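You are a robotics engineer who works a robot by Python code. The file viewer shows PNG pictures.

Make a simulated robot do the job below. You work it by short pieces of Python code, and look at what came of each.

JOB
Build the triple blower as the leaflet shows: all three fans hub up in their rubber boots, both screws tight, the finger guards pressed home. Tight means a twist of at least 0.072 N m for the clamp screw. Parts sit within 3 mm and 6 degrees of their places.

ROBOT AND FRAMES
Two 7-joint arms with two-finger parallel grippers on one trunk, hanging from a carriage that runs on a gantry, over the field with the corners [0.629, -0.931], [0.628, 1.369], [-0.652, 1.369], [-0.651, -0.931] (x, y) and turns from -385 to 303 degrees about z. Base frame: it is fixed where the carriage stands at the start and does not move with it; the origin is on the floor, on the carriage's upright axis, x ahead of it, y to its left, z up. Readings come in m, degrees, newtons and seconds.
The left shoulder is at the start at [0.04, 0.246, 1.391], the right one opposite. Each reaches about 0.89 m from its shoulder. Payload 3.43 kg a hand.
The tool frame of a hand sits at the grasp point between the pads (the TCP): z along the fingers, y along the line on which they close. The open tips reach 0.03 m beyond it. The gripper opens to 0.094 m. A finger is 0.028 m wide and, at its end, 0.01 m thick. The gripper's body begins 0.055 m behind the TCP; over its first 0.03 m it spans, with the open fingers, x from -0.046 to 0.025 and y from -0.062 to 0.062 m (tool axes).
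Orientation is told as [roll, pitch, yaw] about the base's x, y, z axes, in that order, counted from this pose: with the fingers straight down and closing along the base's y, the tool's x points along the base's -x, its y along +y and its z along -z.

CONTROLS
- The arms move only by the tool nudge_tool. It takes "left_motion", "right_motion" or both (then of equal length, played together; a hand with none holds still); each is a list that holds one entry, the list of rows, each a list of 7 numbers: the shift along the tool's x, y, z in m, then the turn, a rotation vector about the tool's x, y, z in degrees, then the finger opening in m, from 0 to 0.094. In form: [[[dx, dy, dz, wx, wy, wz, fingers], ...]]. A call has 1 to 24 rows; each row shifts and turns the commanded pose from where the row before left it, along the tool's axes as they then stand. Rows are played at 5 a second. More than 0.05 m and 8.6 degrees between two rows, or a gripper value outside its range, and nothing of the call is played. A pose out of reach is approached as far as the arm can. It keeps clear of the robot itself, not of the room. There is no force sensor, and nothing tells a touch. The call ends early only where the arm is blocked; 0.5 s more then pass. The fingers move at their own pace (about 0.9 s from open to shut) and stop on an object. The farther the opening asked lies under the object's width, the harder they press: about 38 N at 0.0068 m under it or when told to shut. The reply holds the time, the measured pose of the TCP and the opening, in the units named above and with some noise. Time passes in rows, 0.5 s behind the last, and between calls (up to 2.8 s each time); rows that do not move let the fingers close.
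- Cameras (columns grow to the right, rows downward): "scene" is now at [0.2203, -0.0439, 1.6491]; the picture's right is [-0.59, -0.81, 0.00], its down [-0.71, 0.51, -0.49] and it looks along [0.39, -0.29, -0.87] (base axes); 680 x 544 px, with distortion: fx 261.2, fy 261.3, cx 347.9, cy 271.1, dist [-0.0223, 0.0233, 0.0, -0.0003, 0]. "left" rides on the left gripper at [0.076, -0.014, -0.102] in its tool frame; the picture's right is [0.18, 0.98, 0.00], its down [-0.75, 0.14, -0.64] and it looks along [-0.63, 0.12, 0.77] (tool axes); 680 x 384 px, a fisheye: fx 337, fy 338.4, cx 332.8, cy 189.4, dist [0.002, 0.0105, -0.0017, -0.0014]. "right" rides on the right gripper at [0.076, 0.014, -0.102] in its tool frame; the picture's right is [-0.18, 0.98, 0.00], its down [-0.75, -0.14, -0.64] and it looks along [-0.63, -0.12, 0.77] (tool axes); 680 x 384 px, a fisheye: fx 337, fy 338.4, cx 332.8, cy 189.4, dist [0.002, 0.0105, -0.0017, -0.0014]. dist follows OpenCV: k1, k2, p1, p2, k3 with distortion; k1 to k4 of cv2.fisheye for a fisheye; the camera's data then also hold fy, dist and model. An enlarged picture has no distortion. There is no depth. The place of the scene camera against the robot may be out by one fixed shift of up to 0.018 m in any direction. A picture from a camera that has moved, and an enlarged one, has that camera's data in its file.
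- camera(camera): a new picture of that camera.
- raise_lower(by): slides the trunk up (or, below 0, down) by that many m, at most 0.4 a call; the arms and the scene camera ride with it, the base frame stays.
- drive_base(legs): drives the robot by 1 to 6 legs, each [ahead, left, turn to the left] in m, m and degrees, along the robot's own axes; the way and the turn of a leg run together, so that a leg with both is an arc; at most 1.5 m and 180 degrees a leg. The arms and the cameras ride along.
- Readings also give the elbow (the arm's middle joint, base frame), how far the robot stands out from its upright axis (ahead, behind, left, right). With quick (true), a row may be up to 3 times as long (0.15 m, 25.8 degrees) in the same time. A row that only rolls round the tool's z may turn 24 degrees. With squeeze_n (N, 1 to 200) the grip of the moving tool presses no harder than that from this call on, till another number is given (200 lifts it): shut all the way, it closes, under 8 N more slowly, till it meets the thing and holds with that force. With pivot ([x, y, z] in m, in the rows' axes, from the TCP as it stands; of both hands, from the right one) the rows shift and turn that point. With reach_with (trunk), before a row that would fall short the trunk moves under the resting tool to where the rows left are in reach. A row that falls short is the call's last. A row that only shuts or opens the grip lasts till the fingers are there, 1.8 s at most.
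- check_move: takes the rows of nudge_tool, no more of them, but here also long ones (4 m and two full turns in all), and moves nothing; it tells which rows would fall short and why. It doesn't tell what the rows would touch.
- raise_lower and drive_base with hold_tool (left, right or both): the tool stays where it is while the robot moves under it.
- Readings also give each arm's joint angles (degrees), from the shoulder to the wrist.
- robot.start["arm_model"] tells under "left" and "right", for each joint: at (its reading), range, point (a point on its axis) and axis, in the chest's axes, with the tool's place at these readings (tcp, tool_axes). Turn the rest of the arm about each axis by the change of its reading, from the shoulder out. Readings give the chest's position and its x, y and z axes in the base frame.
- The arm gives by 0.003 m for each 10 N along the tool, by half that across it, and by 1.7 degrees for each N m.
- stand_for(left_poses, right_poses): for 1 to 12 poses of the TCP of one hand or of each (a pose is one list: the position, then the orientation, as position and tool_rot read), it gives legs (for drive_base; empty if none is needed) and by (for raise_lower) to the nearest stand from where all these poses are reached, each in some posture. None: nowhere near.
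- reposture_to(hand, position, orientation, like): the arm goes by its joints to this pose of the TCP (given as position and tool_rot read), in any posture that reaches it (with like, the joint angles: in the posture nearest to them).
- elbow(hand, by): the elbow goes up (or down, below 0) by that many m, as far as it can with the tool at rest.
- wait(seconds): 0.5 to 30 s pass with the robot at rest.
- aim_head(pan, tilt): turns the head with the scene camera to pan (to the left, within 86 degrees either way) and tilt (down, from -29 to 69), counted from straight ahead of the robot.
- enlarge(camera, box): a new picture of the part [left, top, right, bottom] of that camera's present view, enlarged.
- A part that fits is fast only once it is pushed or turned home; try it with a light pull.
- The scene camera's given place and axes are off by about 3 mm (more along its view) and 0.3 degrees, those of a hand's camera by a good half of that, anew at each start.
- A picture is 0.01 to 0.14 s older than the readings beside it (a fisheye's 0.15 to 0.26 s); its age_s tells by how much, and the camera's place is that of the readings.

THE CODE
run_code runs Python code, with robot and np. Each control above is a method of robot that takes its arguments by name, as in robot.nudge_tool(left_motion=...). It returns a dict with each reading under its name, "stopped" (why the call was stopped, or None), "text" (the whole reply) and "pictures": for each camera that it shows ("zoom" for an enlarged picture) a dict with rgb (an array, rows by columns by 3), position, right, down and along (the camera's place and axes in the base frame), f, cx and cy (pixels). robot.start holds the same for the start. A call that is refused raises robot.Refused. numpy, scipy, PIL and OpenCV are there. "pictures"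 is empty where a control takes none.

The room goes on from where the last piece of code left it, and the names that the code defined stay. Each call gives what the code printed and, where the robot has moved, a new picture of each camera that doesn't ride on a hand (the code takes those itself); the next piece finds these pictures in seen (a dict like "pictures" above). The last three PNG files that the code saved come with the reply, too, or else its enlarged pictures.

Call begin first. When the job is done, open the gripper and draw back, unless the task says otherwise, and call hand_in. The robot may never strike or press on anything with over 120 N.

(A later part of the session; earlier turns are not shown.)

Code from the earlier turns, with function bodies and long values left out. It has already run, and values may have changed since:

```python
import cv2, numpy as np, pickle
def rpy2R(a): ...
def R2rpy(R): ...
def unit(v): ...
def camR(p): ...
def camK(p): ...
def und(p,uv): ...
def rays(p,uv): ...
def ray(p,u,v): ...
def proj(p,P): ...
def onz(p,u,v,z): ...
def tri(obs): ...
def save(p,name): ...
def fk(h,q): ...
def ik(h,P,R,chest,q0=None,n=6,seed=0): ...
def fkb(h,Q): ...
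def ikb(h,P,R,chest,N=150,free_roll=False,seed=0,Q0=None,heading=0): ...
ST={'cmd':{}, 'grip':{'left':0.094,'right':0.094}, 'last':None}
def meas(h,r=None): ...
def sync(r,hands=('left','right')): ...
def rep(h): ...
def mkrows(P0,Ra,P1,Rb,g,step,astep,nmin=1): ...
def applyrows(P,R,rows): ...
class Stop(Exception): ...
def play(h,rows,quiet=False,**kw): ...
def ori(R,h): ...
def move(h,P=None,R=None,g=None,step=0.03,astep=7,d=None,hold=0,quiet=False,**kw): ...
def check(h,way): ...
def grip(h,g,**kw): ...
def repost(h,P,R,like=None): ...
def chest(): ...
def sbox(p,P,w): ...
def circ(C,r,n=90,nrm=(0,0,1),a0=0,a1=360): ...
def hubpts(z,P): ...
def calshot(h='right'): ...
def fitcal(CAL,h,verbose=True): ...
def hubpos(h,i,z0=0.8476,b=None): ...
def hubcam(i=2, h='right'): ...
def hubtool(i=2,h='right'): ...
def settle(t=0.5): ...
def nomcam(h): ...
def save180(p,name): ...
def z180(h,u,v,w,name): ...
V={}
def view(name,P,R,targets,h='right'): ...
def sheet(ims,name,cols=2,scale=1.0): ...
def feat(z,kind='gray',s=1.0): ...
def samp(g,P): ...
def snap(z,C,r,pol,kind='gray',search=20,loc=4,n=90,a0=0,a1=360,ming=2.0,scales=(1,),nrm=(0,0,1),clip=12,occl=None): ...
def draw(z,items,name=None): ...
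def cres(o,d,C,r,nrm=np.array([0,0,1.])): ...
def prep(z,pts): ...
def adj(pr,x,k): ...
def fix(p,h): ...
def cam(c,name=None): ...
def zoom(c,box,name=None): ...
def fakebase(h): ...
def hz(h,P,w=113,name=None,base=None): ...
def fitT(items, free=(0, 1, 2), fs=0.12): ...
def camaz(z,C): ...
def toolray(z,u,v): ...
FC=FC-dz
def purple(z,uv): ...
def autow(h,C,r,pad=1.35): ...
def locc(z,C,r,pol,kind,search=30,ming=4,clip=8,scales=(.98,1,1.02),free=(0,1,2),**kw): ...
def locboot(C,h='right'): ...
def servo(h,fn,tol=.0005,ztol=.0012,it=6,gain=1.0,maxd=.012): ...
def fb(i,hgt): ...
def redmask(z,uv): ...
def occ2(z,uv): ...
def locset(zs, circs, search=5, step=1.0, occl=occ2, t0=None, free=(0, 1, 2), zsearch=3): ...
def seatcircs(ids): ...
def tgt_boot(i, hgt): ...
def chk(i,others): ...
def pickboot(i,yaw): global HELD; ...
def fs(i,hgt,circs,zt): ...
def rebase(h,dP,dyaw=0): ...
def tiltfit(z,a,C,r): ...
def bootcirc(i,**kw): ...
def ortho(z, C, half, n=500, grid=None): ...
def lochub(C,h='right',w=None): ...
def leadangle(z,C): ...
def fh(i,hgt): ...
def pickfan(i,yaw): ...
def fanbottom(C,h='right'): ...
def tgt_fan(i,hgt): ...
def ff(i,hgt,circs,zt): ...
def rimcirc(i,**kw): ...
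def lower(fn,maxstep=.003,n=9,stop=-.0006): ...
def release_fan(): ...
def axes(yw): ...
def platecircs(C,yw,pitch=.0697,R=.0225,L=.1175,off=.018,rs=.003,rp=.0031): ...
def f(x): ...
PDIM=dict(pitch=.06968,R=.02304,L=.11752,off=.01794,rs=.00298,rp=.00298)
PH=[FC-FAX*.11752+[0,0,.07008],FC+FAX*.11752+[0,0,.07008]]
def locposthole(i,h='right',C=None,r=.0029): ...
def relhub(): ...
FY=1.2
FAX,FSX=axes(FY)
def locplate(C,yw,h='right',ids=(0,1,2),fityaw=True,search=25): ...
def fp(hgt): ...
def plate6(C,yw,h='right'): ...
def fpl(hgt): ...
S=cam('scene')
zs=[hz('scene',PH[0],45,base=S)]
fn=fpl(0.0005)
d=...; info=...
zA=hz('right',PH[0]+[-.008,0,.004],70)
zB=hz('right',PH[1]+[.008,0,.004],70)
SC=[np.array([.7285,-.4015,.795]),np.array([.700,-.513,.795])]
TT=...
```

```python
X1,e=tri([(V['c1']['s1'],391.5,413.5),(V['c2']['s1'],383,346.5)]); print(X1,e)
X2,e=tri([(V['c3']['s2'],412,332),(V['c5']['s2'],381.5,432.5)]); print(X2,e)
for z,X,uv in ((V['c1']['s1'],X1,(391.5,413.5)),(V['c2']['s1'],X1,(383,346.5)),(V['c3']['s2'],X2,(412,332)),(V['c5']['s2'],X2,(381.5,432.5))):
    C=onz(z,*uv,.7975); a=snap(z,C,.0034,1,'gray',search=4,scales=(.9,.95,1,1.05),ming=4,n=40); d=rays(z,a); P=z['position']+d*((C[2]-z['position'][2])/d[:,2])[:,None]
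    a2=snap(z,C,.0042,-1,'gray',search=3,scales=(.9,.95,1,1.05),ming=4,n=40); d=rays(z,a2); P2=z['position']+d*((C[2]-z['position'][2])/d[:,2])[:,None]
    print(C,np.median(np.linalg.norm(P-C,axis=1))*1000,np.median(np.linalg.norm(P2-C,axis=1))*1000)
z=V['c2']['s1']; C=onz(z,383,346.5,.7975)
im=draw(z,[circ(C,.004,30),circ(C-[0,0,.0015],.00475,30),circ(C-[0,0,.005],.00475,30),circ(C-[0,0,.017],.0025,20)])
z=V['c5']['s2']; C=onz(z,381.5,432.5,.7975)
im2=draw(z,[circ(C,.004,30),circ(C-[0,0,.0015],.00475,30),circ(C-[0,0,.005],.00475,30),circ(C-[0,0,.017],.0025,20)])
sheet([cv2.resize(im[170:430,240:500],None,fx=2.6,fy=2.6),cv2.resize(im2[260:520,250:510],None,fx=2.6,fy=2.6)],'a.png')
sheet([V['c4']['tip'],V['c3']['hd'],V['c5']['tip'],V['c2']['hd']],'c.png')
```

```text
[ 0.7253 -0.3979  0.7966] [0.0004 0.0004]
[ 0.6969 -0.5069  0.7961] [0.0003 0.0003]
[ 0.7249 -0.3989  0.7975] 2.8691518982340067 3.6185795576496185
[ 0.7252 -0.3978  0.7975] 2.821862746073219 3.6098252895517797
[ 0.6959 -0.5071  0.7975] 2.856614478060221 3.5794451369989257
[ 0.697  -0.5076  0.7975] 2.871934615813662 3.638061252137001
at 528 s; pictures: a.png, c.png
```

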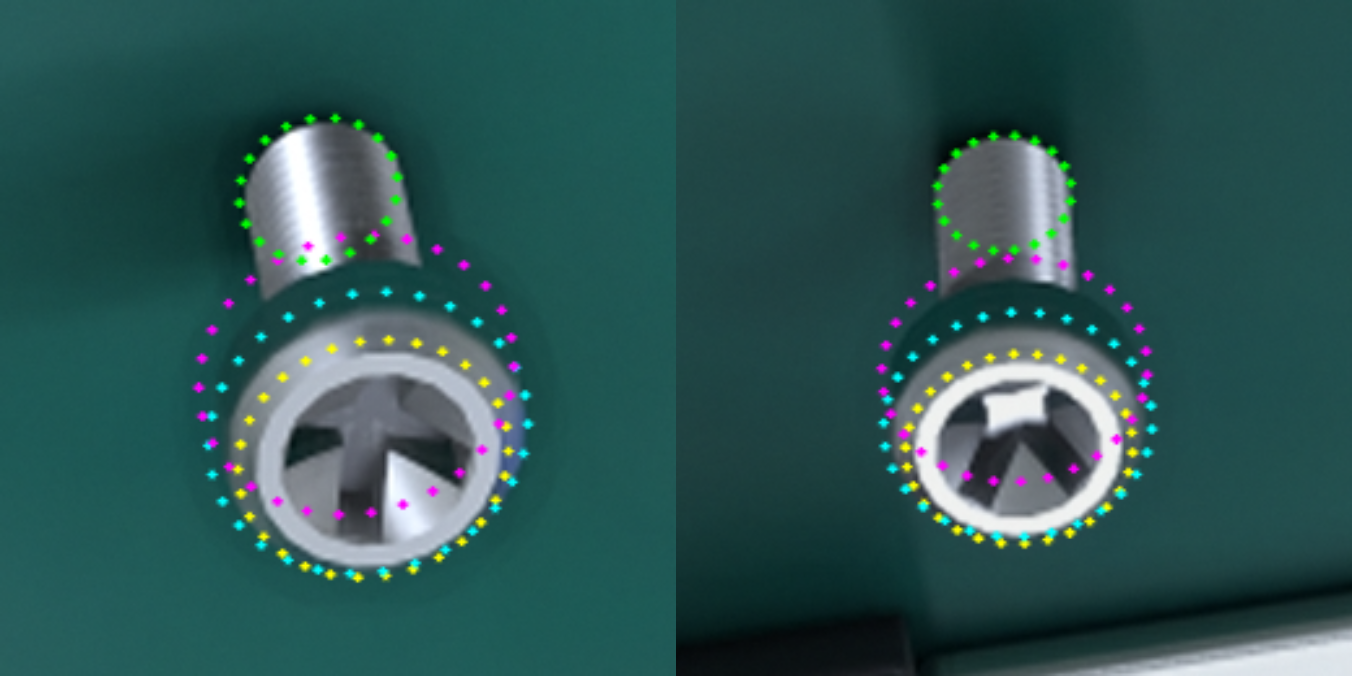

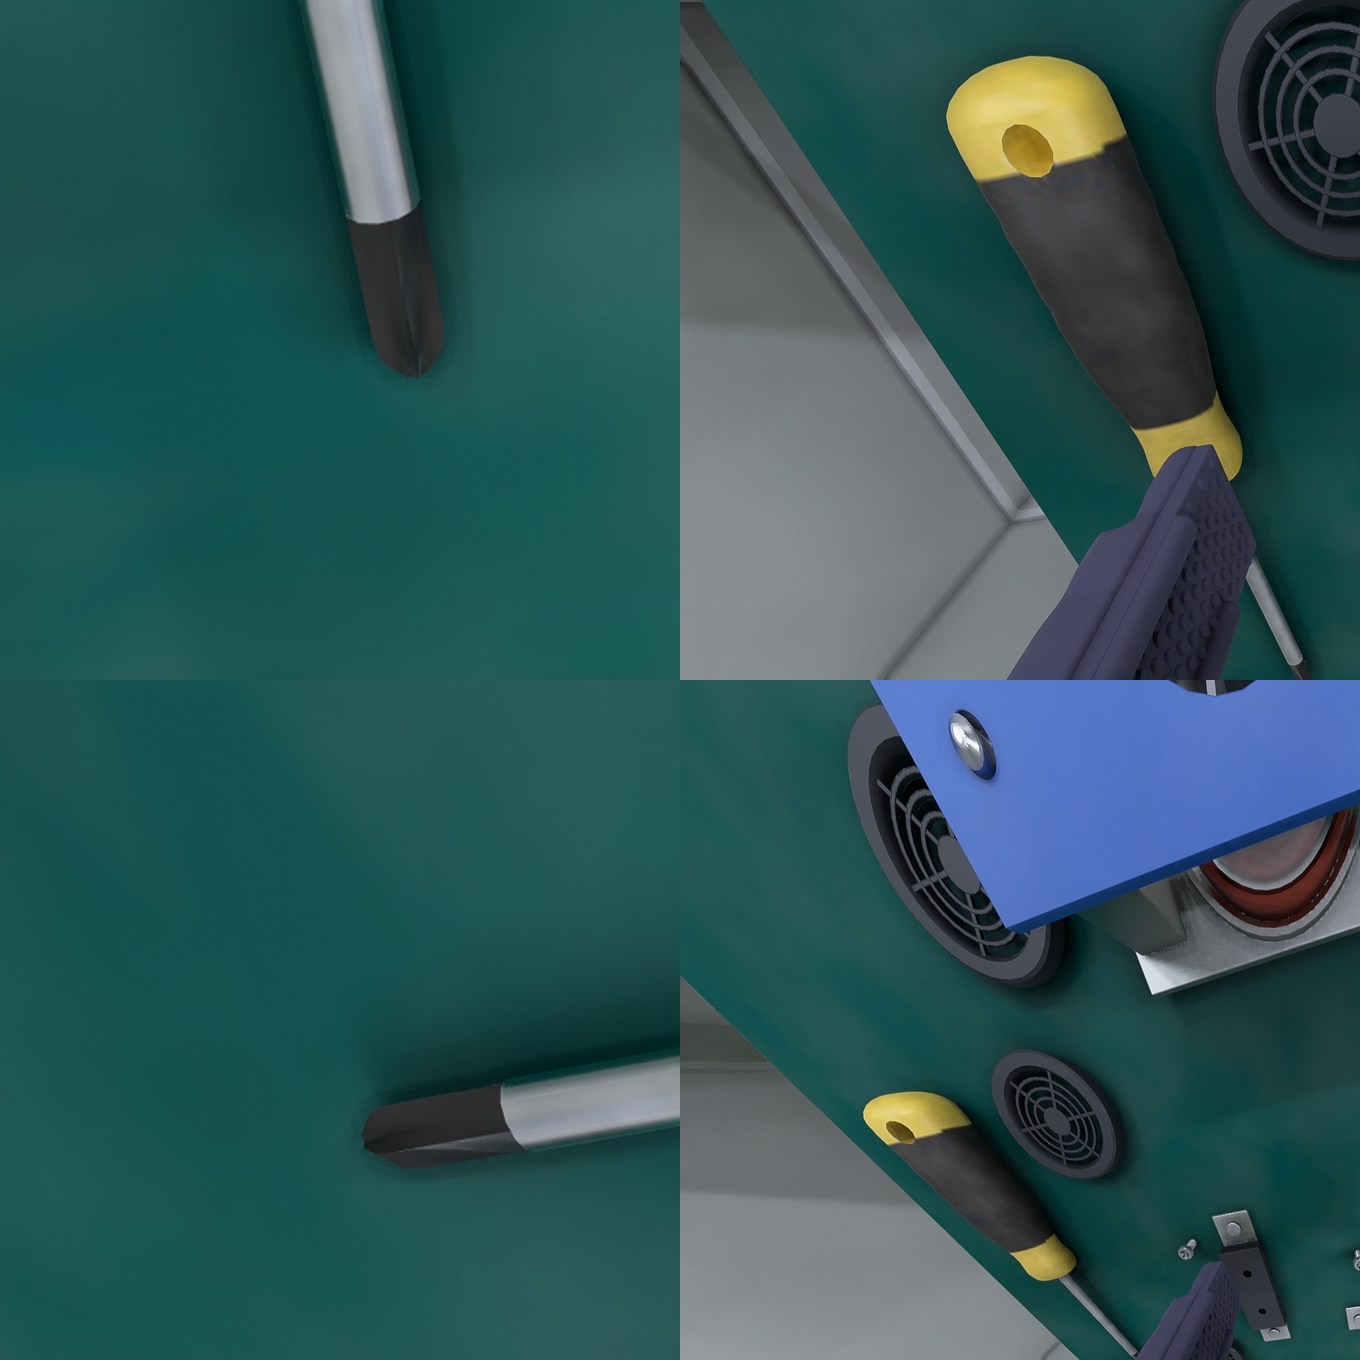

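```python
SC=[np.array([.7253,-.3979,.7963]),np.array([.6969,-.5069,.7963])]
RI,RO=.002875,.003636
def locscrew(C,h='right',w=60,free=(0,1),search=70,occl=purple,z=None):
    z=z or hz(h,C,w); C=np.array(C); g=feat(z,'gray',1.2)
    # joint template search for the flat ring on the head
    n=40; uv=proj(z,circ(C,(RI+RO)/2,n)); ui=proj(z,circ(C,RI-.0004,n)); uo=proj(z,circ(C,RO+.0003,n))
    sh=np.stack(np.meshgrid(np.arange(-search,search+.1,1.),np.arange(-search,search+.1,1.)),-1).reshape(-1,1,2)
    m=samp(g,uv+sh); sc=(np.clip(m-samp(g,ui+sh),-40,40)+np.clip(m-samp(g,uo+sh),-40,40)).mean(1)-1.0*np.median(np.abs(m-np.median(m,1)[:,None]),1); k=sc.argmax()
    c=proj(z,C)+sh[k,0]; C=onz(z,c[0],c[1],C[2])
    for loc in (3,2):
        a=snap(z,C,RI,1,'gray',search=0,loc=loc,n=60,ming=3,occl=occl); b=snap(z,C,RO,-1,'gray',search=0,loc=loc,n=60,ming=3,occl=occl)
        items=[(z,a,C,RI),(z,b,C,RO)]; t,rms,nn,N=fitT(items,free,fs=.04); C=C+t
    t3=fitT([(z,a,C,RI),(z,b,C,RO)],fs=.04)[0]
    ST['img']=draw(z,[a,b]); return C,z,(round(rms,3),nn,round(float(sc[k]),1),'dz by size',round(t3[2]*1000,2))
def fsc(i,hgt):
    def fn():
        C,z,q=locscrew(SC[i]); tcp=z['tcp'].copy()
        return C+[0,0,hgt]-tcp,(q,np.round((meas('right')[0]-tcp)*1000,1))
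    return fn
move('right',SC[0]+[0,0,.09],90,g=.018,quiet=True)
move('right',SC[0]+[0,0,.046],step=.015)
servo('right',fsc(0,.042),tol=.0007,ztol=.002)
sheet([ST['img'],cam('right')],'a.png')
```

```text
right t530.4 pos [ 0.7253 -0.4004  0.8377] rpy [0.0, 0.3, 89.9] w 0.0184 dev mm [-0.  -2.5 -4.6] deg [-0.3  0.  -0.1] q [  59   48 -107   84  -47  -16   33] 
  servo 0 [ 1.54  3.6  -1.24] ((0.033, 119, 77.5, 'dz by size', np.float64(0.54)), array([ 1.4, -0.1, -1.6]))
  servo 1 [-0.8   0.27 -0.68] ((0.033, 117, 77.8, 'dz by size', np.float64(0.73)), array([ 0.4, -2. , -0.7]))
  servo 2 [ 0.04 -0.53 -0.49] ((0.035, 119, 77.4, 'dz by size', np.float64(0.62)), array([ 0.6,  0.7, -0.3]))
at 533 s; pictures: scene, a.png
```

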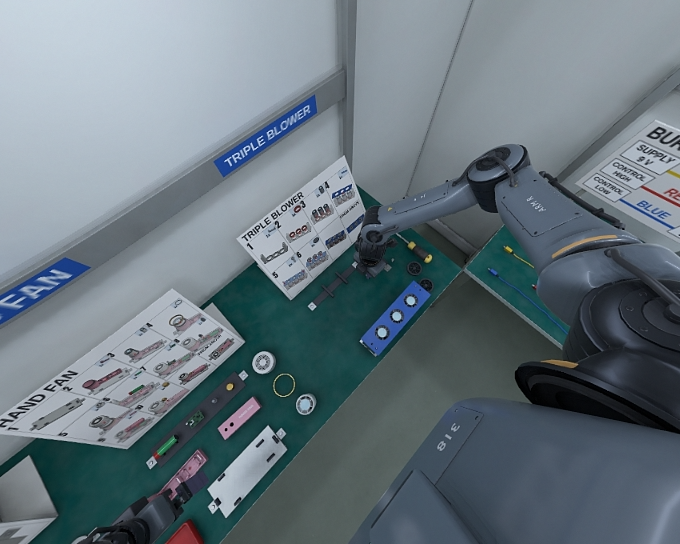

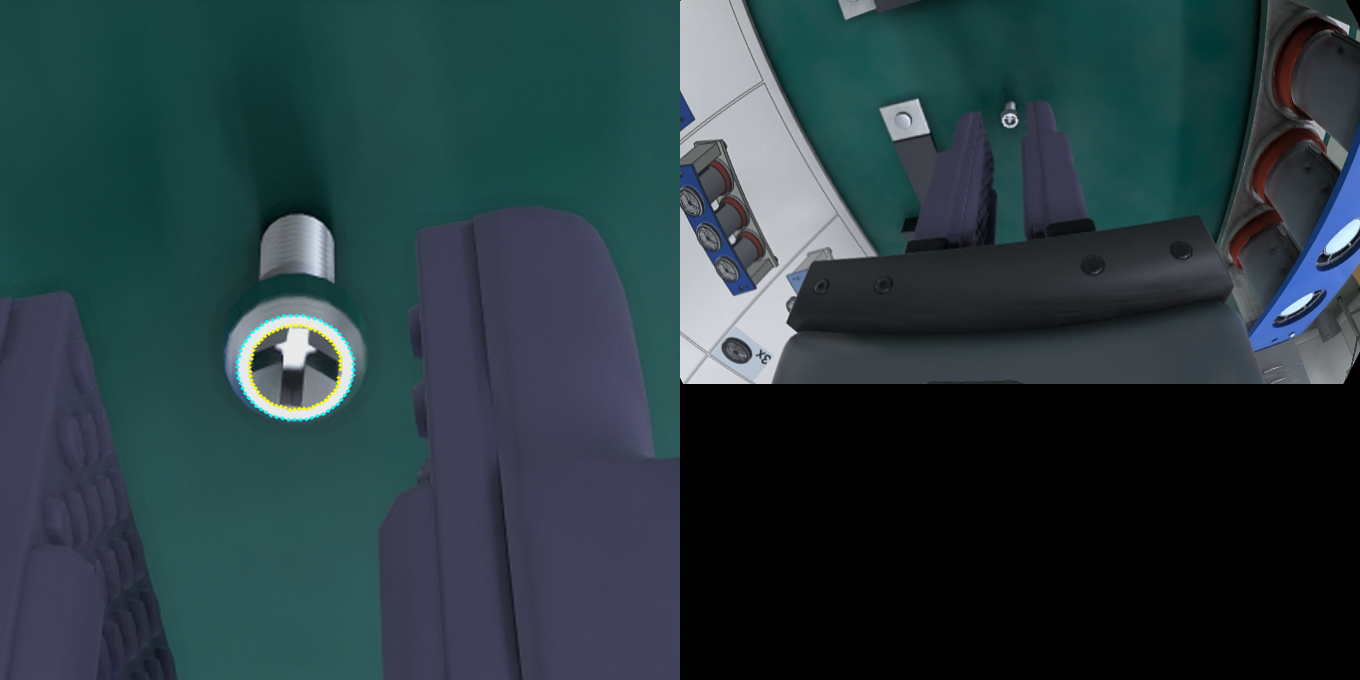

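```python
def fsc(i,hgt):
    def fn():
        C,z,q=locscrew(SC[i]); zz=0.5*q[4]/1000+0.25*(z['tcp'][2]-meas('right')[0][2])
        o=z['position']; C=o+(C-o)*(C[2]+zz-o[2])/(C[2]-o[2])
        return C-z['R']@np.array([0,-.00035,hgt])-z['tcp'],(q,np.round((meas('right')[0]-z['tcp'])*1000,1))
    return fn
move('right',d=[0,-.0004,-.008],step=.004,quiet=True); settle(); d,info=fsc(0,.034)(); print(d*1000,info)
move('right',d=d+[0,0,-.008],step=.003,quiet=True)
d=servo('right',fsc(0,.026),tol=.00045,ztol=.0007,it=8)
sheet([ST['img'],cam('right')],'a.png')
```

```text
[-0.2245 -0.653  -0.8266] ((0.033, 118, 77.3, 'dz by size', np.float64(0.01)), array([ 0.2, -1. ,  0.2]))
  servo 0 [ 0.58 -0.24  0.5 ] ((0.028, 117, 76.1, 'dz by size', np.float64(0.01)), array([ 0.2, -0.5, -0.7]))
  servo 1 [-0.02  0.35 -0.5 ] ((0.029, 119, 77.1, 'dz by size', np.float64(-0.11)), array([-0.2,  0.1,  0.1]))
at 537 s; pictures: scene, a.png
```

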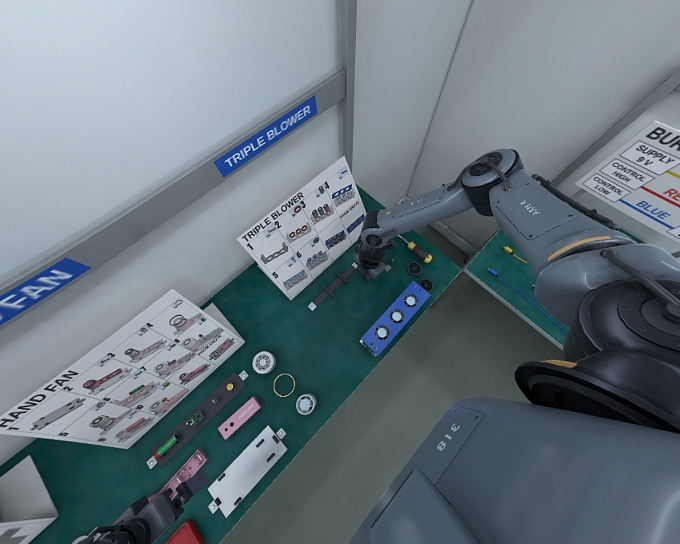

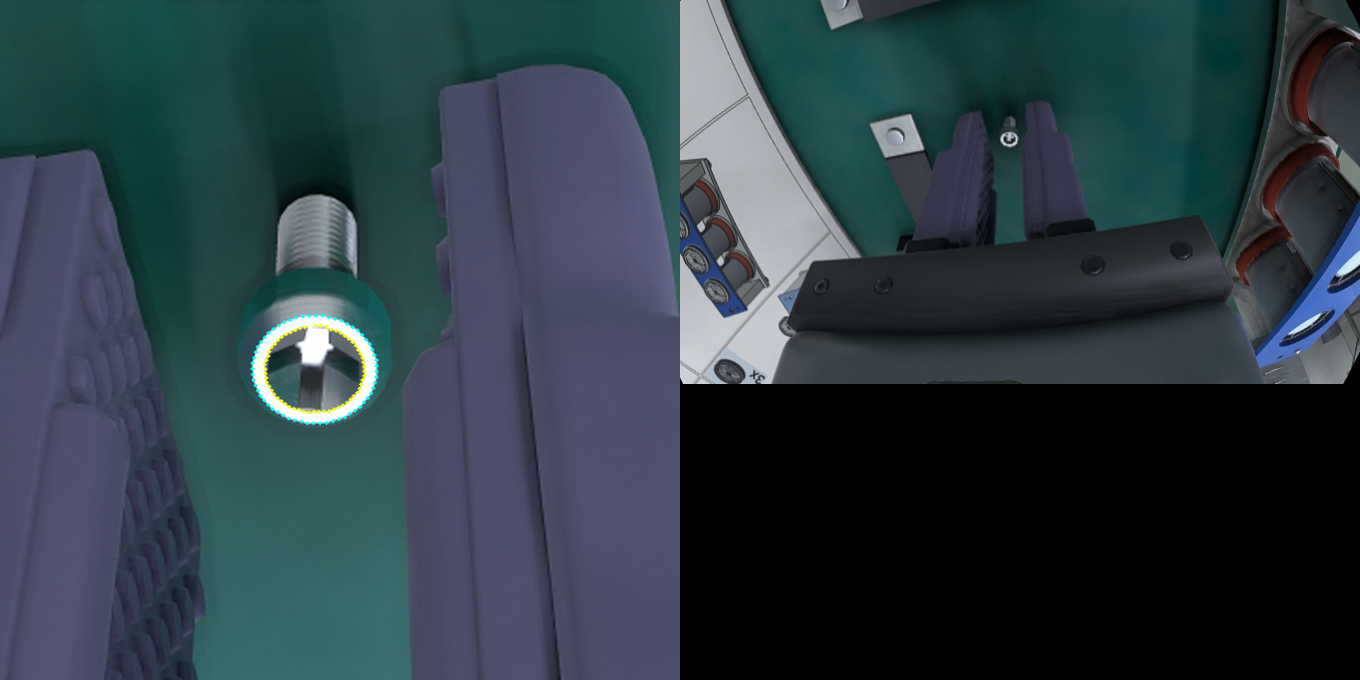

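```python
d=servo('right',fsc(0,.0252),tol=.0005,ztol=.0006,it=6)
C,z,q=locscrew(SC[0]); print('before',z['R'].T@(C-z['tcp'])*1000,q); im0=ST['img']
PRE=np.array([0,-.00035,.0252])-z['R'].T@d*-1; print('PRE',PRE*1000)
grip('right',.012,quiet=True); grip('right',0.0,squeeze_n=5); settle()
z1=hz('right',C,60)
grip('right',0.0,squeeze_n=15)
move('right',d=[0,0,.004],step=.002,quiet=True); move('right',d=[0,0,.02],step=.01); settle()
z2=hz('right',C+[0,0,.024],60)
sheet([im0,z1,z2],'a.png',cols=3)
```

```text
servo 0 [-0.02  0.41 -1.28] ((0.029, 119, 77.1, 'dz by size', np.float64(-0.26)), array([-0.1, -0. ,  0.1]))
  servo 1 [ 0.72 -0.35 -0.02] ((0.032, 116, 75.9, 'dz by size', np.float64(-0.74)), array([-0.9, -0.5,  0.2]))
  servo 2 [-0.05  0.41 -0.34] ((0.027, 117, 76.4, 'dz by size', np.float64(0.2)), array([ 0.1, -0.6, -1. ]))
before [-0.6204 -0.3391 25.8836] (0.028, 118, 76.5, 'dz by size', np.float64(0.21))
PRE [-0.4117 -0.2959 25.5381]
right t541.2 pos [ 0.7256 -0.3983  0.8212] rpy [0.0, 0.4, 89.9] w 0.008 dev mm [-1.5 -3.  -2.3] deg [-0.4  0.  -0.1] q [  58   45 -109   80  -45  -16   32] 
right t542.3 pos [ 0.7256 -0.3983  0.8212] rpy [0.0, 0.4, 89.9] w 0.0083 dev mm [-1.5 -3.  -2.3] deg [-0.4  0.  -0.1] q [  58   45 -109   80  -45  -16   32] 
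right t543.9 pos [ 0.7262 -0.3971  0.8482] rpy [0.0, 0.4, 89.9] w 0.008 dev mm [-0.9 -1.8  0.7] deg [-0.4  0.  -0.1] q [  60   48 -108   85  -48  -17   34]
at 544 s; pictures: scene
```

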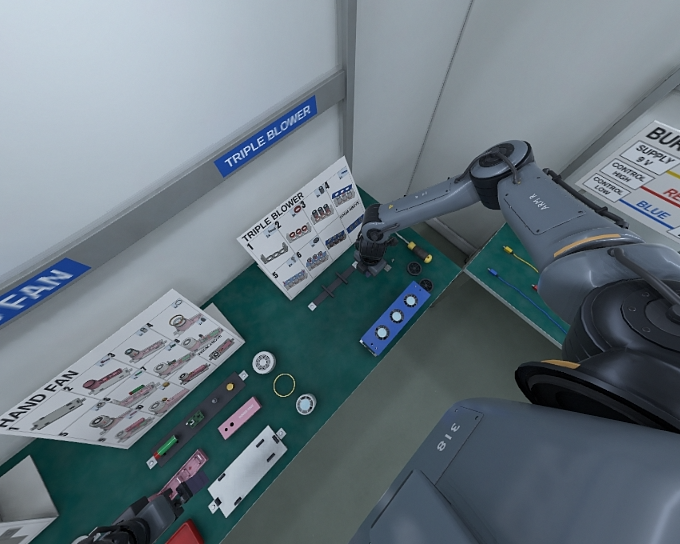

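View /workdir/runs/start0/a.png

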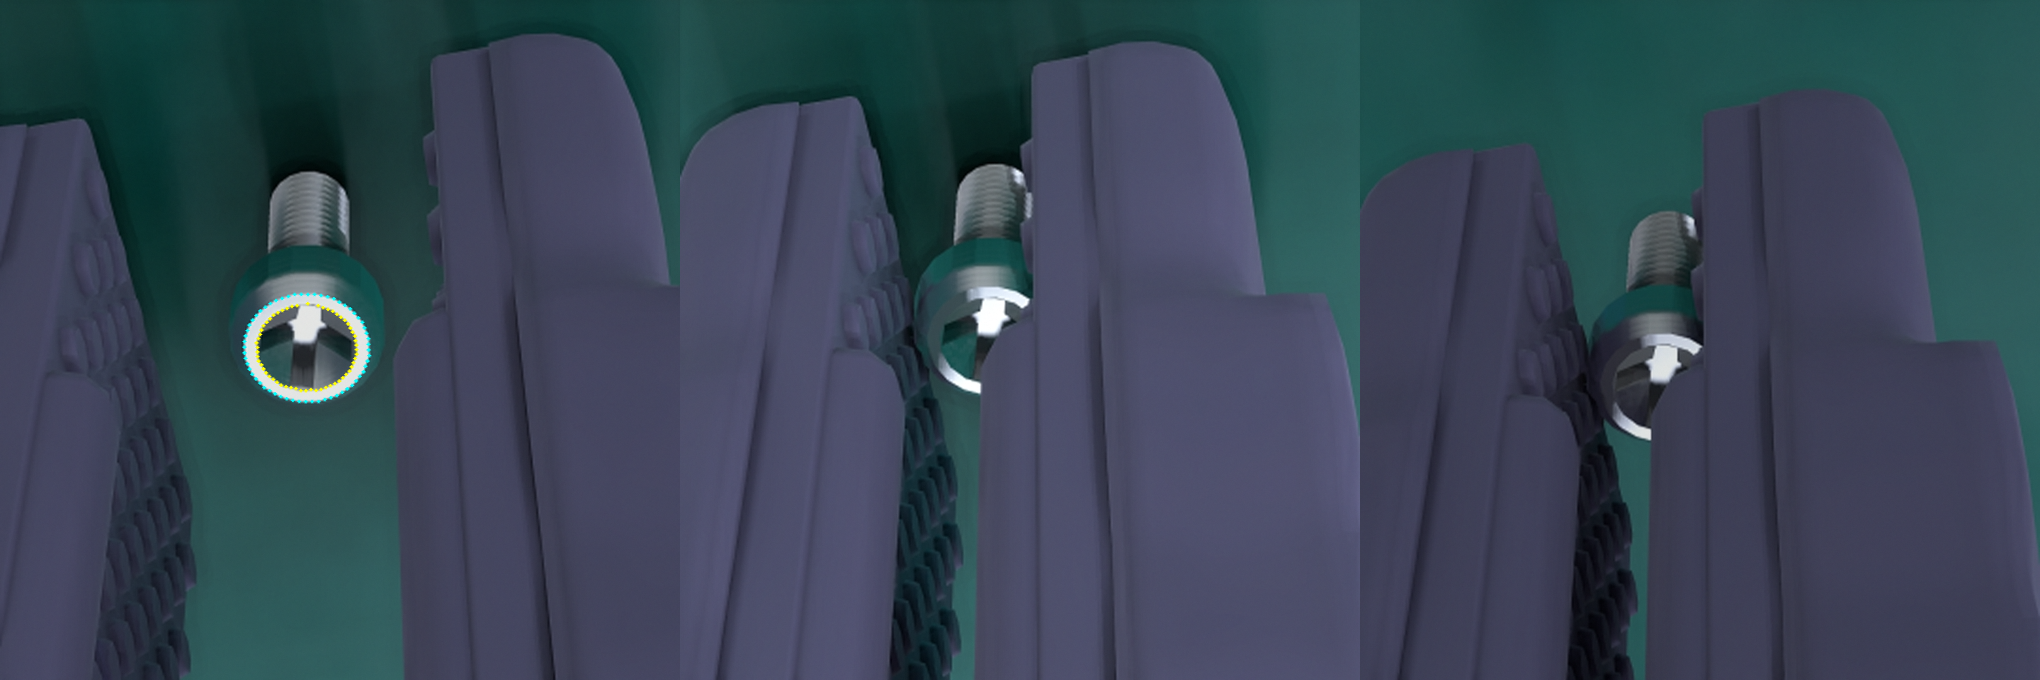

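```python
def crop(z,im,P,half=110,s=3):
    u,v=np.round(proj(z,P)).astype(int); u=np.clip(u,half,680-half); v=np.clip(v,half,680-half); return cv2.resize(im[v-half:v+half,u-half:u+half],None,fx=s,fy=s,interpolation=cv2.INTER_CUBIC)
def tipfit(z,T):
    az=camaz(z,T); a=snap(z,T,.0024,-1,'r',search=0,loc=10,a0=az-100,a1=az+40,n=30,ming=3,occl=purple); t,rms,n,N=fitT([(z,a,T,.0024)],(0,1),fs=.05); return t,rms,n,a
HEAD=np.array([-.00045,-.00033,.0256]); AXT=z['R'].T@np.array([0,0,-1.])
ims=[]
for zz in (z,z2):
    H=zz['tcp']+zz['R']@HEAD; T=H+zz['R']@AXT*.016; t,rms,n,a=tipfit(zz,T); print(zz['R'].T@t*1000,rms,n)
    ims.append(crop(zz,draw(zz,[circ(H,RO,24),a]),(H+T)/2))
TIP=HEAD+AXT*.0163; print(TIP*1000)
move('right',d=[0,0,.10],quiet=True)
SH=[PH[0]+[0,0,.004],PH[1]+[0,0,.004]]
move('right',SH[0]+[0,0,.09],90+FY,quiet=True)
move('right',SH[0]+[0,0,.014]-ST['cmd']['right'][1]@TIP,step=.012); settle()
zA=hz('right',SH[0]+[0,0,.003],70); zB=hz('right',SH[0]+FAX*.04,200)
sheet(ims+[zA,zB],'a.png')
```

```text
[0.5276 0.1816 0.0029] 0.07955832469679192 30
[0.5547 0.0647 0.0035] 0.01708300654278178 15
[-0.5392 -0.3291 41.8998]
right t549.0 pos [ 0.5466 -0.226   0.9193] rpy [-0.1, 0.0, 91.2] w 0.008 dev mm [-0.1 -2.7 -2.8] deg [ 0.  -0.1 -0. ] q [  58   37 -112  121  -65  -43   78]
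at 549 s; pictures: scene, a.png
```

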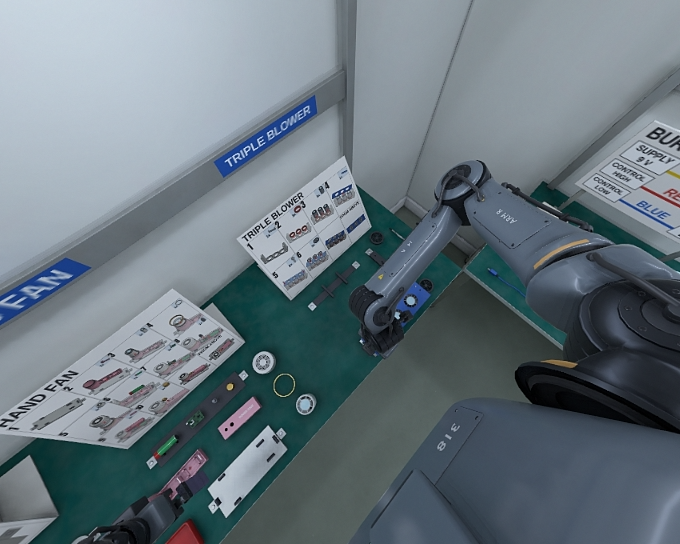

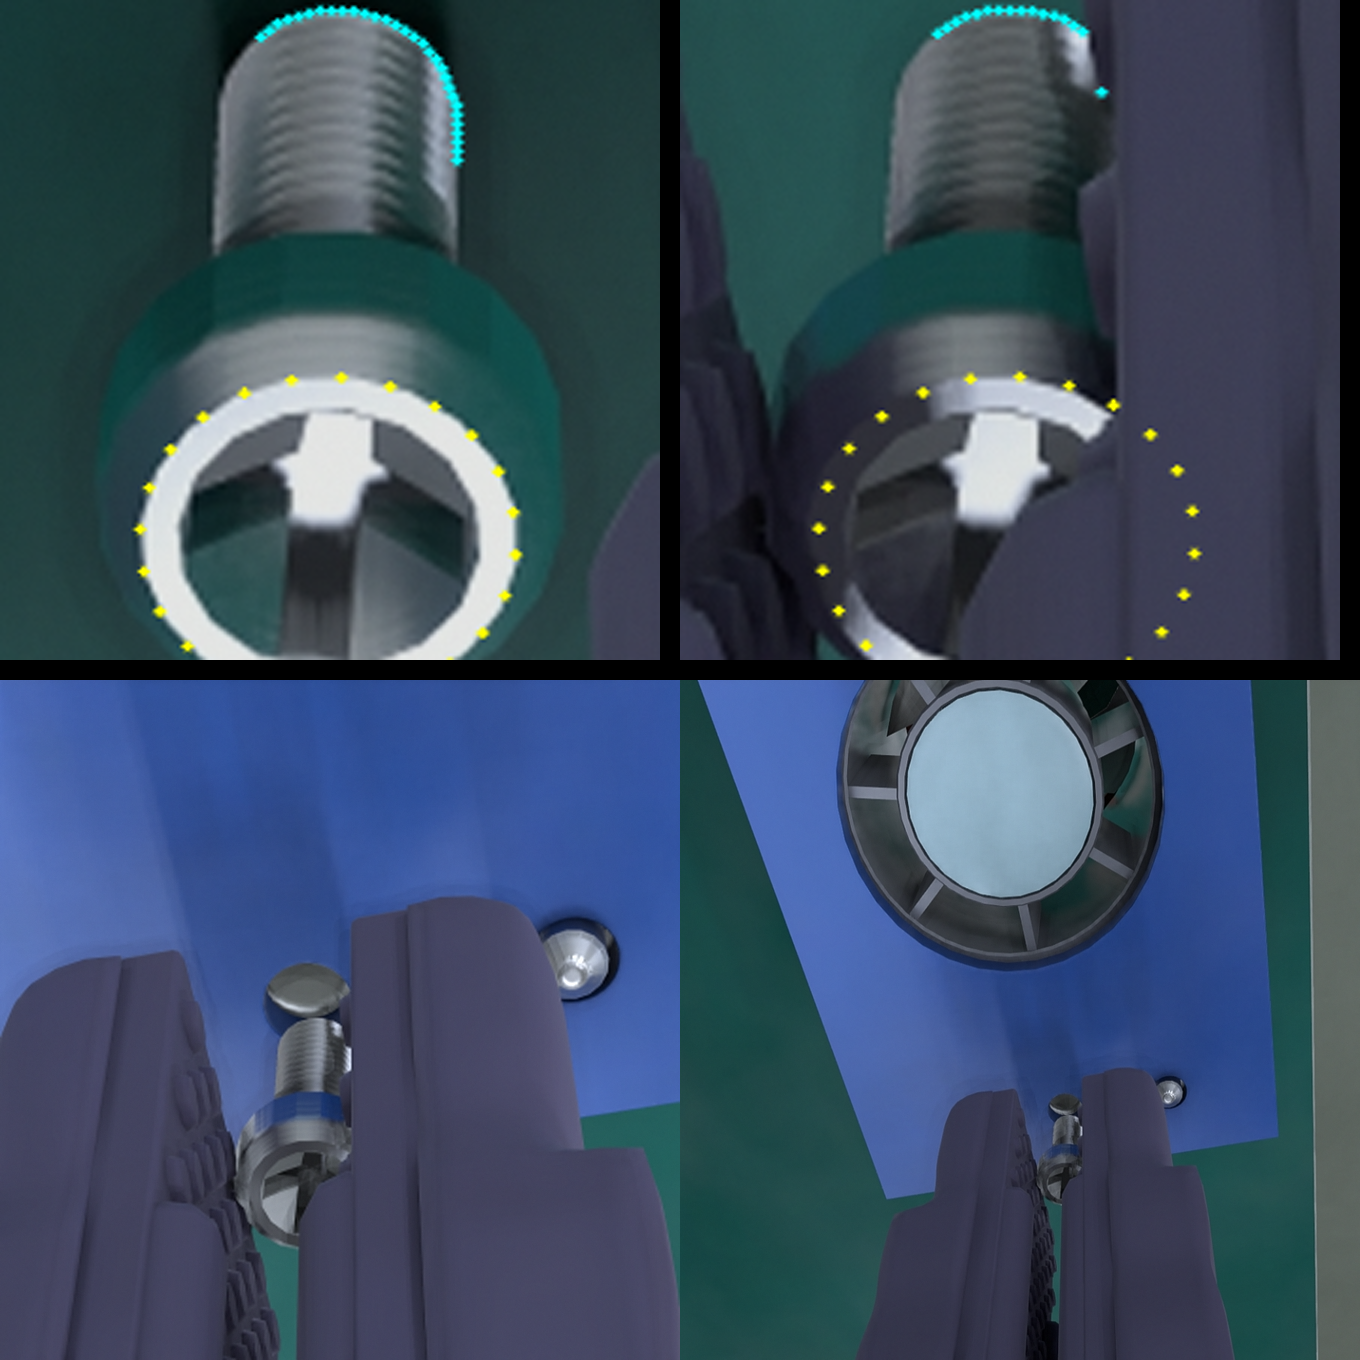

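```python
TIP=np.array([0.0,-.0004,.0417]); HEAD=np.array([.00005,-.0004,.0247])
PTOP=FC+[0,0,.07008+.004]
def lochole(i,h='right',t0=np.zeros(3),arc=None):
    Cb=PTOP+FAX*.06968*(2*i-1); zb=hz(h,Cb+t0,autow(h,Cb,.024,1.3))
    Cb2,rms,n,ab=locc(zb,Cb+t0,PDIM['R'],1,'blue',search=30,scales=(.99,1,1.01),ming=3,clip=10); t=Cb2-Cb
    z=hz(h,SH[i]+t+[0,0,.002],60); C=SH[i]+t; az=camaz(z,C); a0,a1=(az-120,az+100) if arc is None else (az+arc[0],az+arc[1])
    a=snap(z,C,PDIM['rs'],1,'blue',search=8,n=40,a0=a0,a1=a1,ming=3,occl=None); dt,r2,n2,_=fitT([(z,a,C,PDIM['rs'])],(0,1),fs=.05)
    return C+dt,z,zb,ab,a,(np.round(t*1000,1),n,np.round(dt[:2]*1000,2),n2)
def fins(i,hgt):
    def fn():
        C,z,zb,ab,a,q=lochole(i); T=z['tcp']+z['R']@TIP
        ST['imgs']=[draw(zb,[ab]),crop(z,draw(z,[a,circ(T,.0024,16),circ(z['tcp']+z['R']@HEAD,RO,16)]),T+[0,0,.004],170,2)]
        return C+[0,0,hgt]-T,(q,np.round((meas('right')[0]-ST['cmd']['right'][0])*1000,1))
    return fn
servo('right',fins(0,.006),tol=.001,ztol=.0015)
servo('right',fins(0,.0025),tol=.0004,ztol=.001,it=8)
sheet(ST['imgs'],'a.png')
```

```text
servo 0 [ 1.09  2.85 -6.2 ] ((array([-0. ,  1.6,  0.3]), 63, array([-0.18, -0.07]), 31), array([-0.4, -2.8, -2.7]))
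  servo 1 [-0.49  0.15 -0.04] ((array([-0.7,  1.7, -0.1]), 60, array([-0.13, -0.06]), 25), array([ 0.1, -1.8, -2.1]))
  servo 0 [-0.64  0.19 -3.62] ((array([-0.6,  1.8, -0.2]), 60, array([-0.15, -0.07]), 24), array([ 0.2, -1.8, -2.1]))
  servo 1 [ 0.1  -0.62 -0.52] ((array([-0. ,  1.6, -0.2]), 60, array([-0.18, -0.08]), 26), array([ 0.1, -1.7, -1.6]))
  servo 2 [ 0.82  0.19 -0.56] ((array([ 1.4,  2.1, -0.1]), 61, array([-0.1 , -0.09]), 27), array([-0.7, -1.6, -2. ]))
  servo 3 [-0.66  0.18  0.45] ((array([ 1.4,  1.9, -0.2]), 61, array([-0.18, -0.09]), 19), array([-0.6, -1.1, -1.2]))
  servo 4 [0.9  0.16 0.47] ((array([ 1.1,  1.9, -0. ]), 61, array([-0.16, -0.06]), 30), array([-2.5, -2.6, -1.7]))
  servo 5 [-0.64  0.    0.67] ((array([ 0.4,  1. , -0.9]), 61, array([-0.14, -0.14]), 19), array([-1. , -1.5, -0.4]))
  servo 6 [ 0.13 -0.5   0.61] ((array([0.7, 1.7, 0.9]), 60, array([-0.2 , -0.09]), 21), array([-0. , -2. , -2.7]))
  servo 7 [-0.54  0.07 -0.34] ((array([-1.3,  1.5, -0.1]), 61, array([-0.16, -0.12]), 19), array([ 0. , -0.2, -2.2]))
at 559 s; pictures: scene, a.png
```

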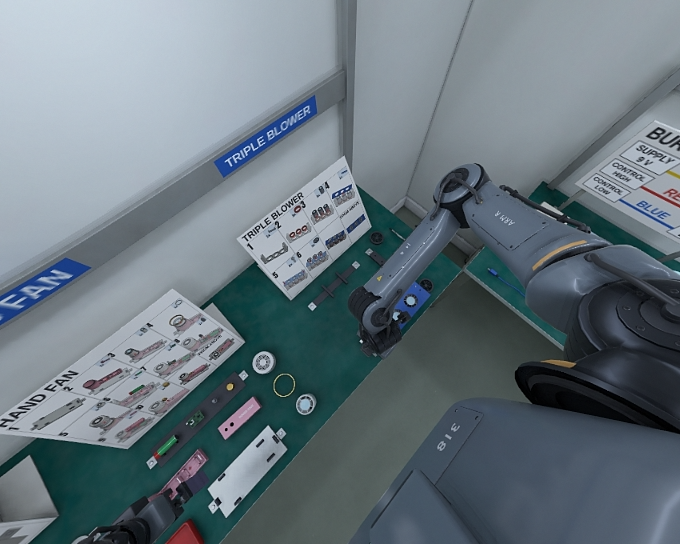

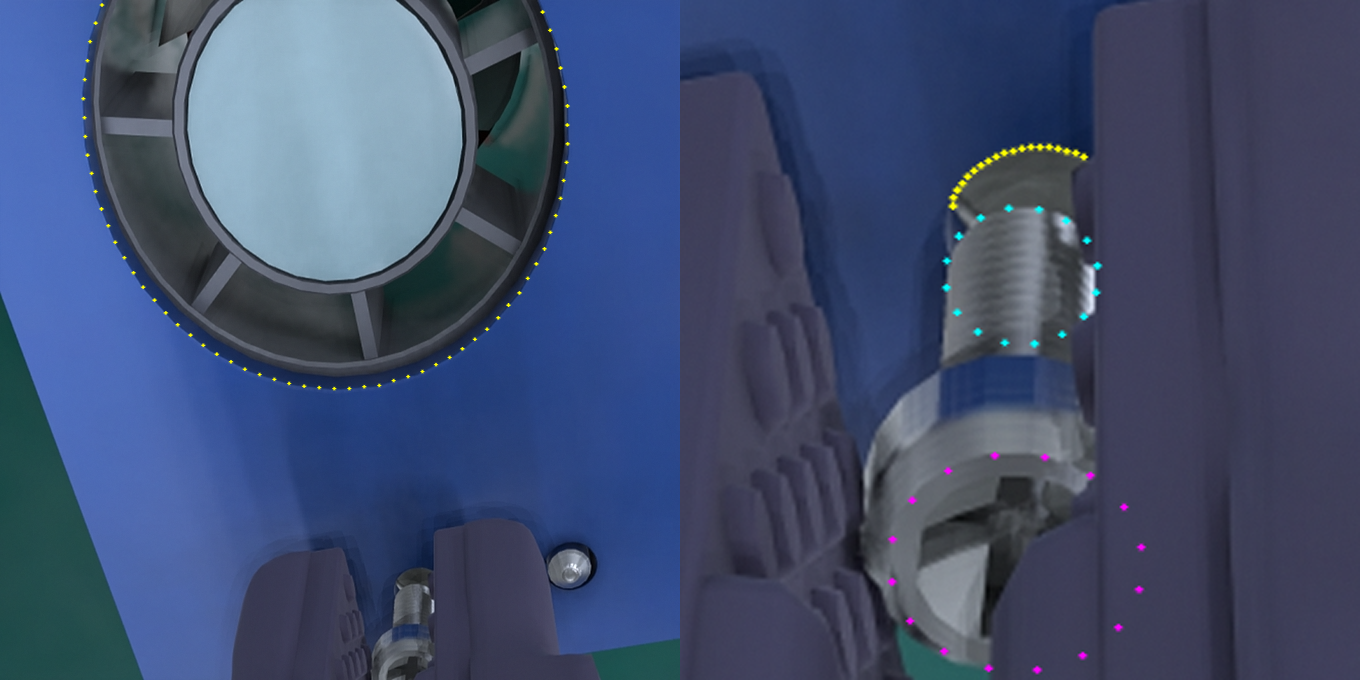

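```python
def headshift(z,ref):
    # image shift of the held screw against a reference picture (both taken by the hand camera)
    def patch(z):
        H=z['tcp']+z['R']@HEAD; a=np.linspace(-.005,.005,100); U,W=np.meshgrid(a,a,indexing='ij')
        P=H+(U[...,None]*z['R'][:,0]+W[...,None]*z['R'][:,1]); return samp(feat(z,'gray',.7),proj(z,P.reshape(-1,3)).reshape(100,100,2)).astype(np.float32)
    A,B=patch(ref),patch(z); m=cv2.matchTemplate(B,A[22:90,14:58],cv2.TM_CCOEFF_NORMED); k=np.unravel_index(m.argmax(),m.shape); return (k[0]-22)*.1,(k[1]-14)*.1,round(float(m.max()),2)
def insert(i,depth,n=14,step=.001):
    fn=fins(i,0); log=[]; d,info=fn(); ref=hz('right',meas('right')[0]+meas('right')[1]@HEAD,60); zc=0; d0=d[2]
    for k in range(n):
        hgt=-d[2]; e=np.linalg.norm(d[:2])
        dz=-step if (hgt>.0017 or e<.00045 or hgt<-.0003) else (0.0004 if hgt<.0005 else 0)
        if hgt<-.002: dz=-.0015
        g=.45 if hgt>-.0003 else .2
        move('right',d=[d[0]*g,d[1]*g,dz],quiet=True); zc+=dz; settle(); d,info=fn()
        hs=headshift(hz('right',meas('right')[0]+meas('right')[1]@HEAD,60),ref)
        print(np.round(d*1000,2),'lag',round((zc-(d0-d[2]))*-1000,1),'screw shift',np.round(hs,2),info[0][2:]); log.append(ST['imgs'][1])
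        if d[2]>depth or abs(hs[0])>.5 or (zc-(d0-d[2]))<-.0025: break
    return log
log=insert(0,.005); sheet(log[-4:],'a.png')
```

```text
[ 0.13 -0.5  -1.9 ] lag 0.1 screw shift [0. 0. 1.] (array([-0.14, -0.06]), 22)
[ 0.04  0.64 -1.06] lag 0.2 screw shift [0. 0. 1.] (array([-0.14, -0.13]), 20)
[ 0.03  0.65 -1.08] lag 0.2 screw shift [0. 0. 1.] (array([-0.12, -0.13]), 20)
[ 0.05  0.65 -1.08] lag 0.2 screw shift [0. 0. 1.] (array([-0.14, -0.12]), 21)
[-0.68 -0.04 -1.16] lag 0.3 screw shift [0. 0. 1.] (array([-0.11, -0.06]), 18)
[ 0.66  0.1  -1.08] lag 0.2 screw shift [0. 0. 1.] (array([-0.14, -0.13]), 26)
[-0.07  0.75 -2.11] lag 1.3 screw shift [0. 0. 1.] (array([-0.19, -0.08]), 19)
[ 0.15 -0.01 -1.02] lag 1.2 screw shift [0. 0. 1.] (array([-0.13, -0.07]), 24)
[-0.51 -0.78  0.08] lag 1.1 screw shift [0. 0. 1.] (array([-0.16, -0.08]), 20)
[ 0.22  0.12 -0.05] lag 0.8 screw shift [0. 0. 1.] (array([-0.13, -0.04]), 25)
[-0.17 -0.27  0.69] lag 1.1 screw shift [0.   0.   0.99] (array([-0.14, -0.01]), 23)
[-0.2  -0.26  1.8 ] lag 1.0 screw shift [0.   0.   0.99] (array([-0.15, -0.09]), 23)
[-0.16 -0.37  2.98] lag 0.8 screw shift [0.   0.   0.98] (array([-0.14, -0.15]), 24)
[-0.1  -0.3   3.86] lag 1.4 screw shift [0.   0.   0.97] (array([-0.17, -0.08]), 28)
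at 572 s; pictures: scene, a.png
```

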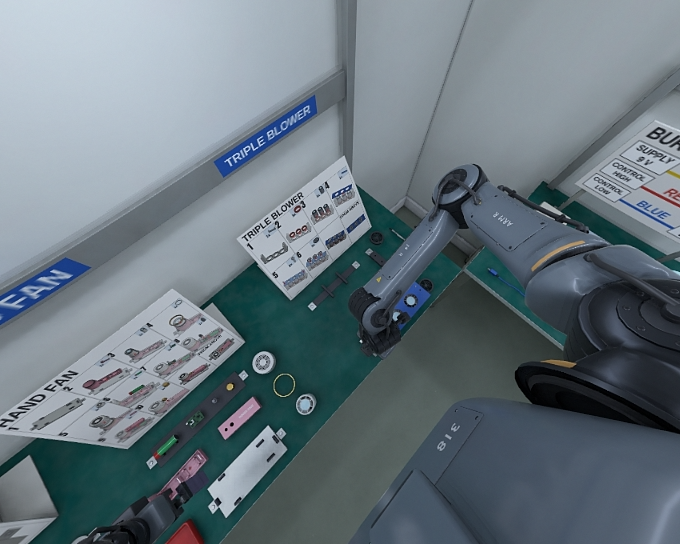

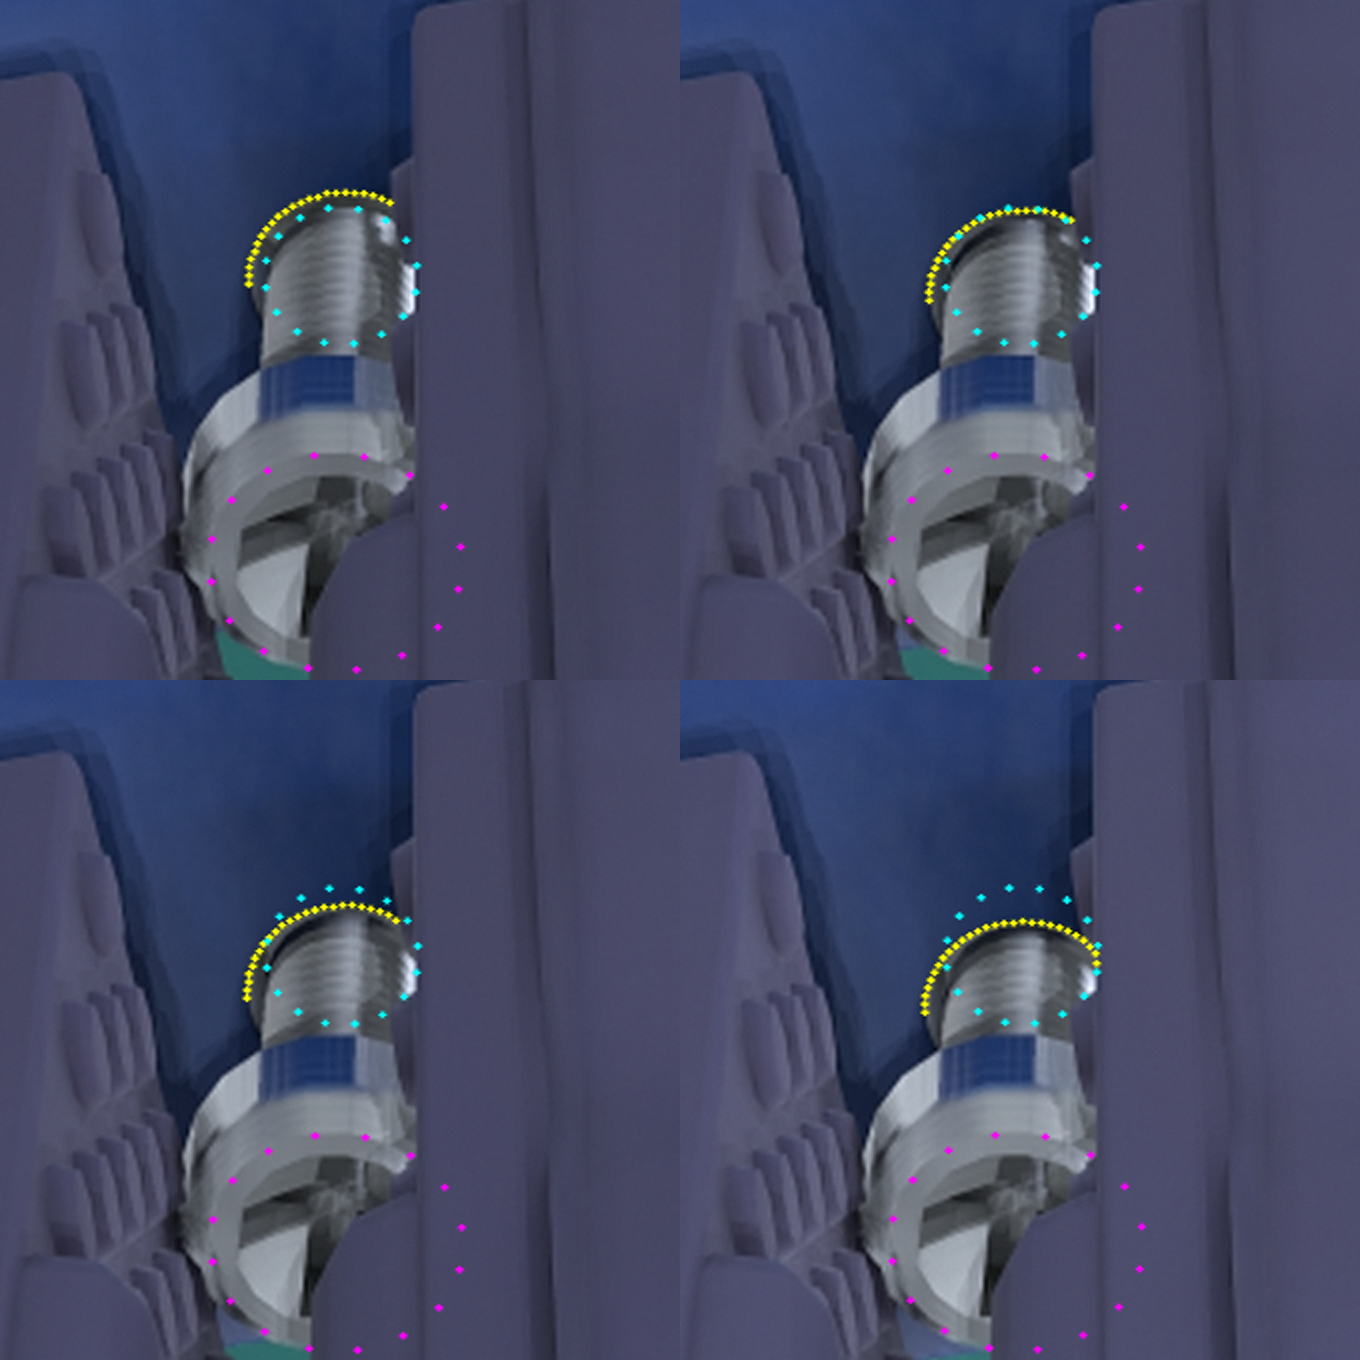

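```python
def insert2(i,depth,n=6,step=.001):
    fn=fins(i,0); log=[]; d,info=fn(); ref=hz('right',meas('right')[0]+meas('right')[1]@HEAD,60); zc=0; d0=d[2]
    for k in range(n):
        move('right',d=[d[0]*.3,d[1]*.3,-step],quiet=True); zc-=step; settle(); d,info=fn()
        hs=headshift(hz('right',meas('right')[0]+meas('right')[1]@HEAD,60),ref); lag=-(zc-(d0-d[2]))
        print(np.round(d*1000,2),'lag',round(lag*1000,1),'screw shift',np.round(hs,2),info[0][2:]); log.append(ST['imgs'][1])
        if d[2]>depth or abs(hs[0])>.35 or lag>.0016: break
    return log
log=insert2(0,.0078); sheet(log[-2:],'a.png')
```

```text
[-0.04 -0.27  4.88] lag -0.0 screw shift [0. 0. 1.] (array([-0.16, -0.04]), 28)
[-0.14 -0.17  6.49] lag -0.6 screw shift [0.   0.   0.98] (array([-0.13, -0.03]), 24)
[-0.17 -0.09  7.61] lag -0.8 screw shift [0.   0.   0.97] (array([-0.09, -0.07]), 19)
[0.79 0.84 8.87] lag -1.0 screw shift [0.2  0.   0.96] (array([0.83, 0.57]), 5)
at 576 s; pictures: scene, a.png
```

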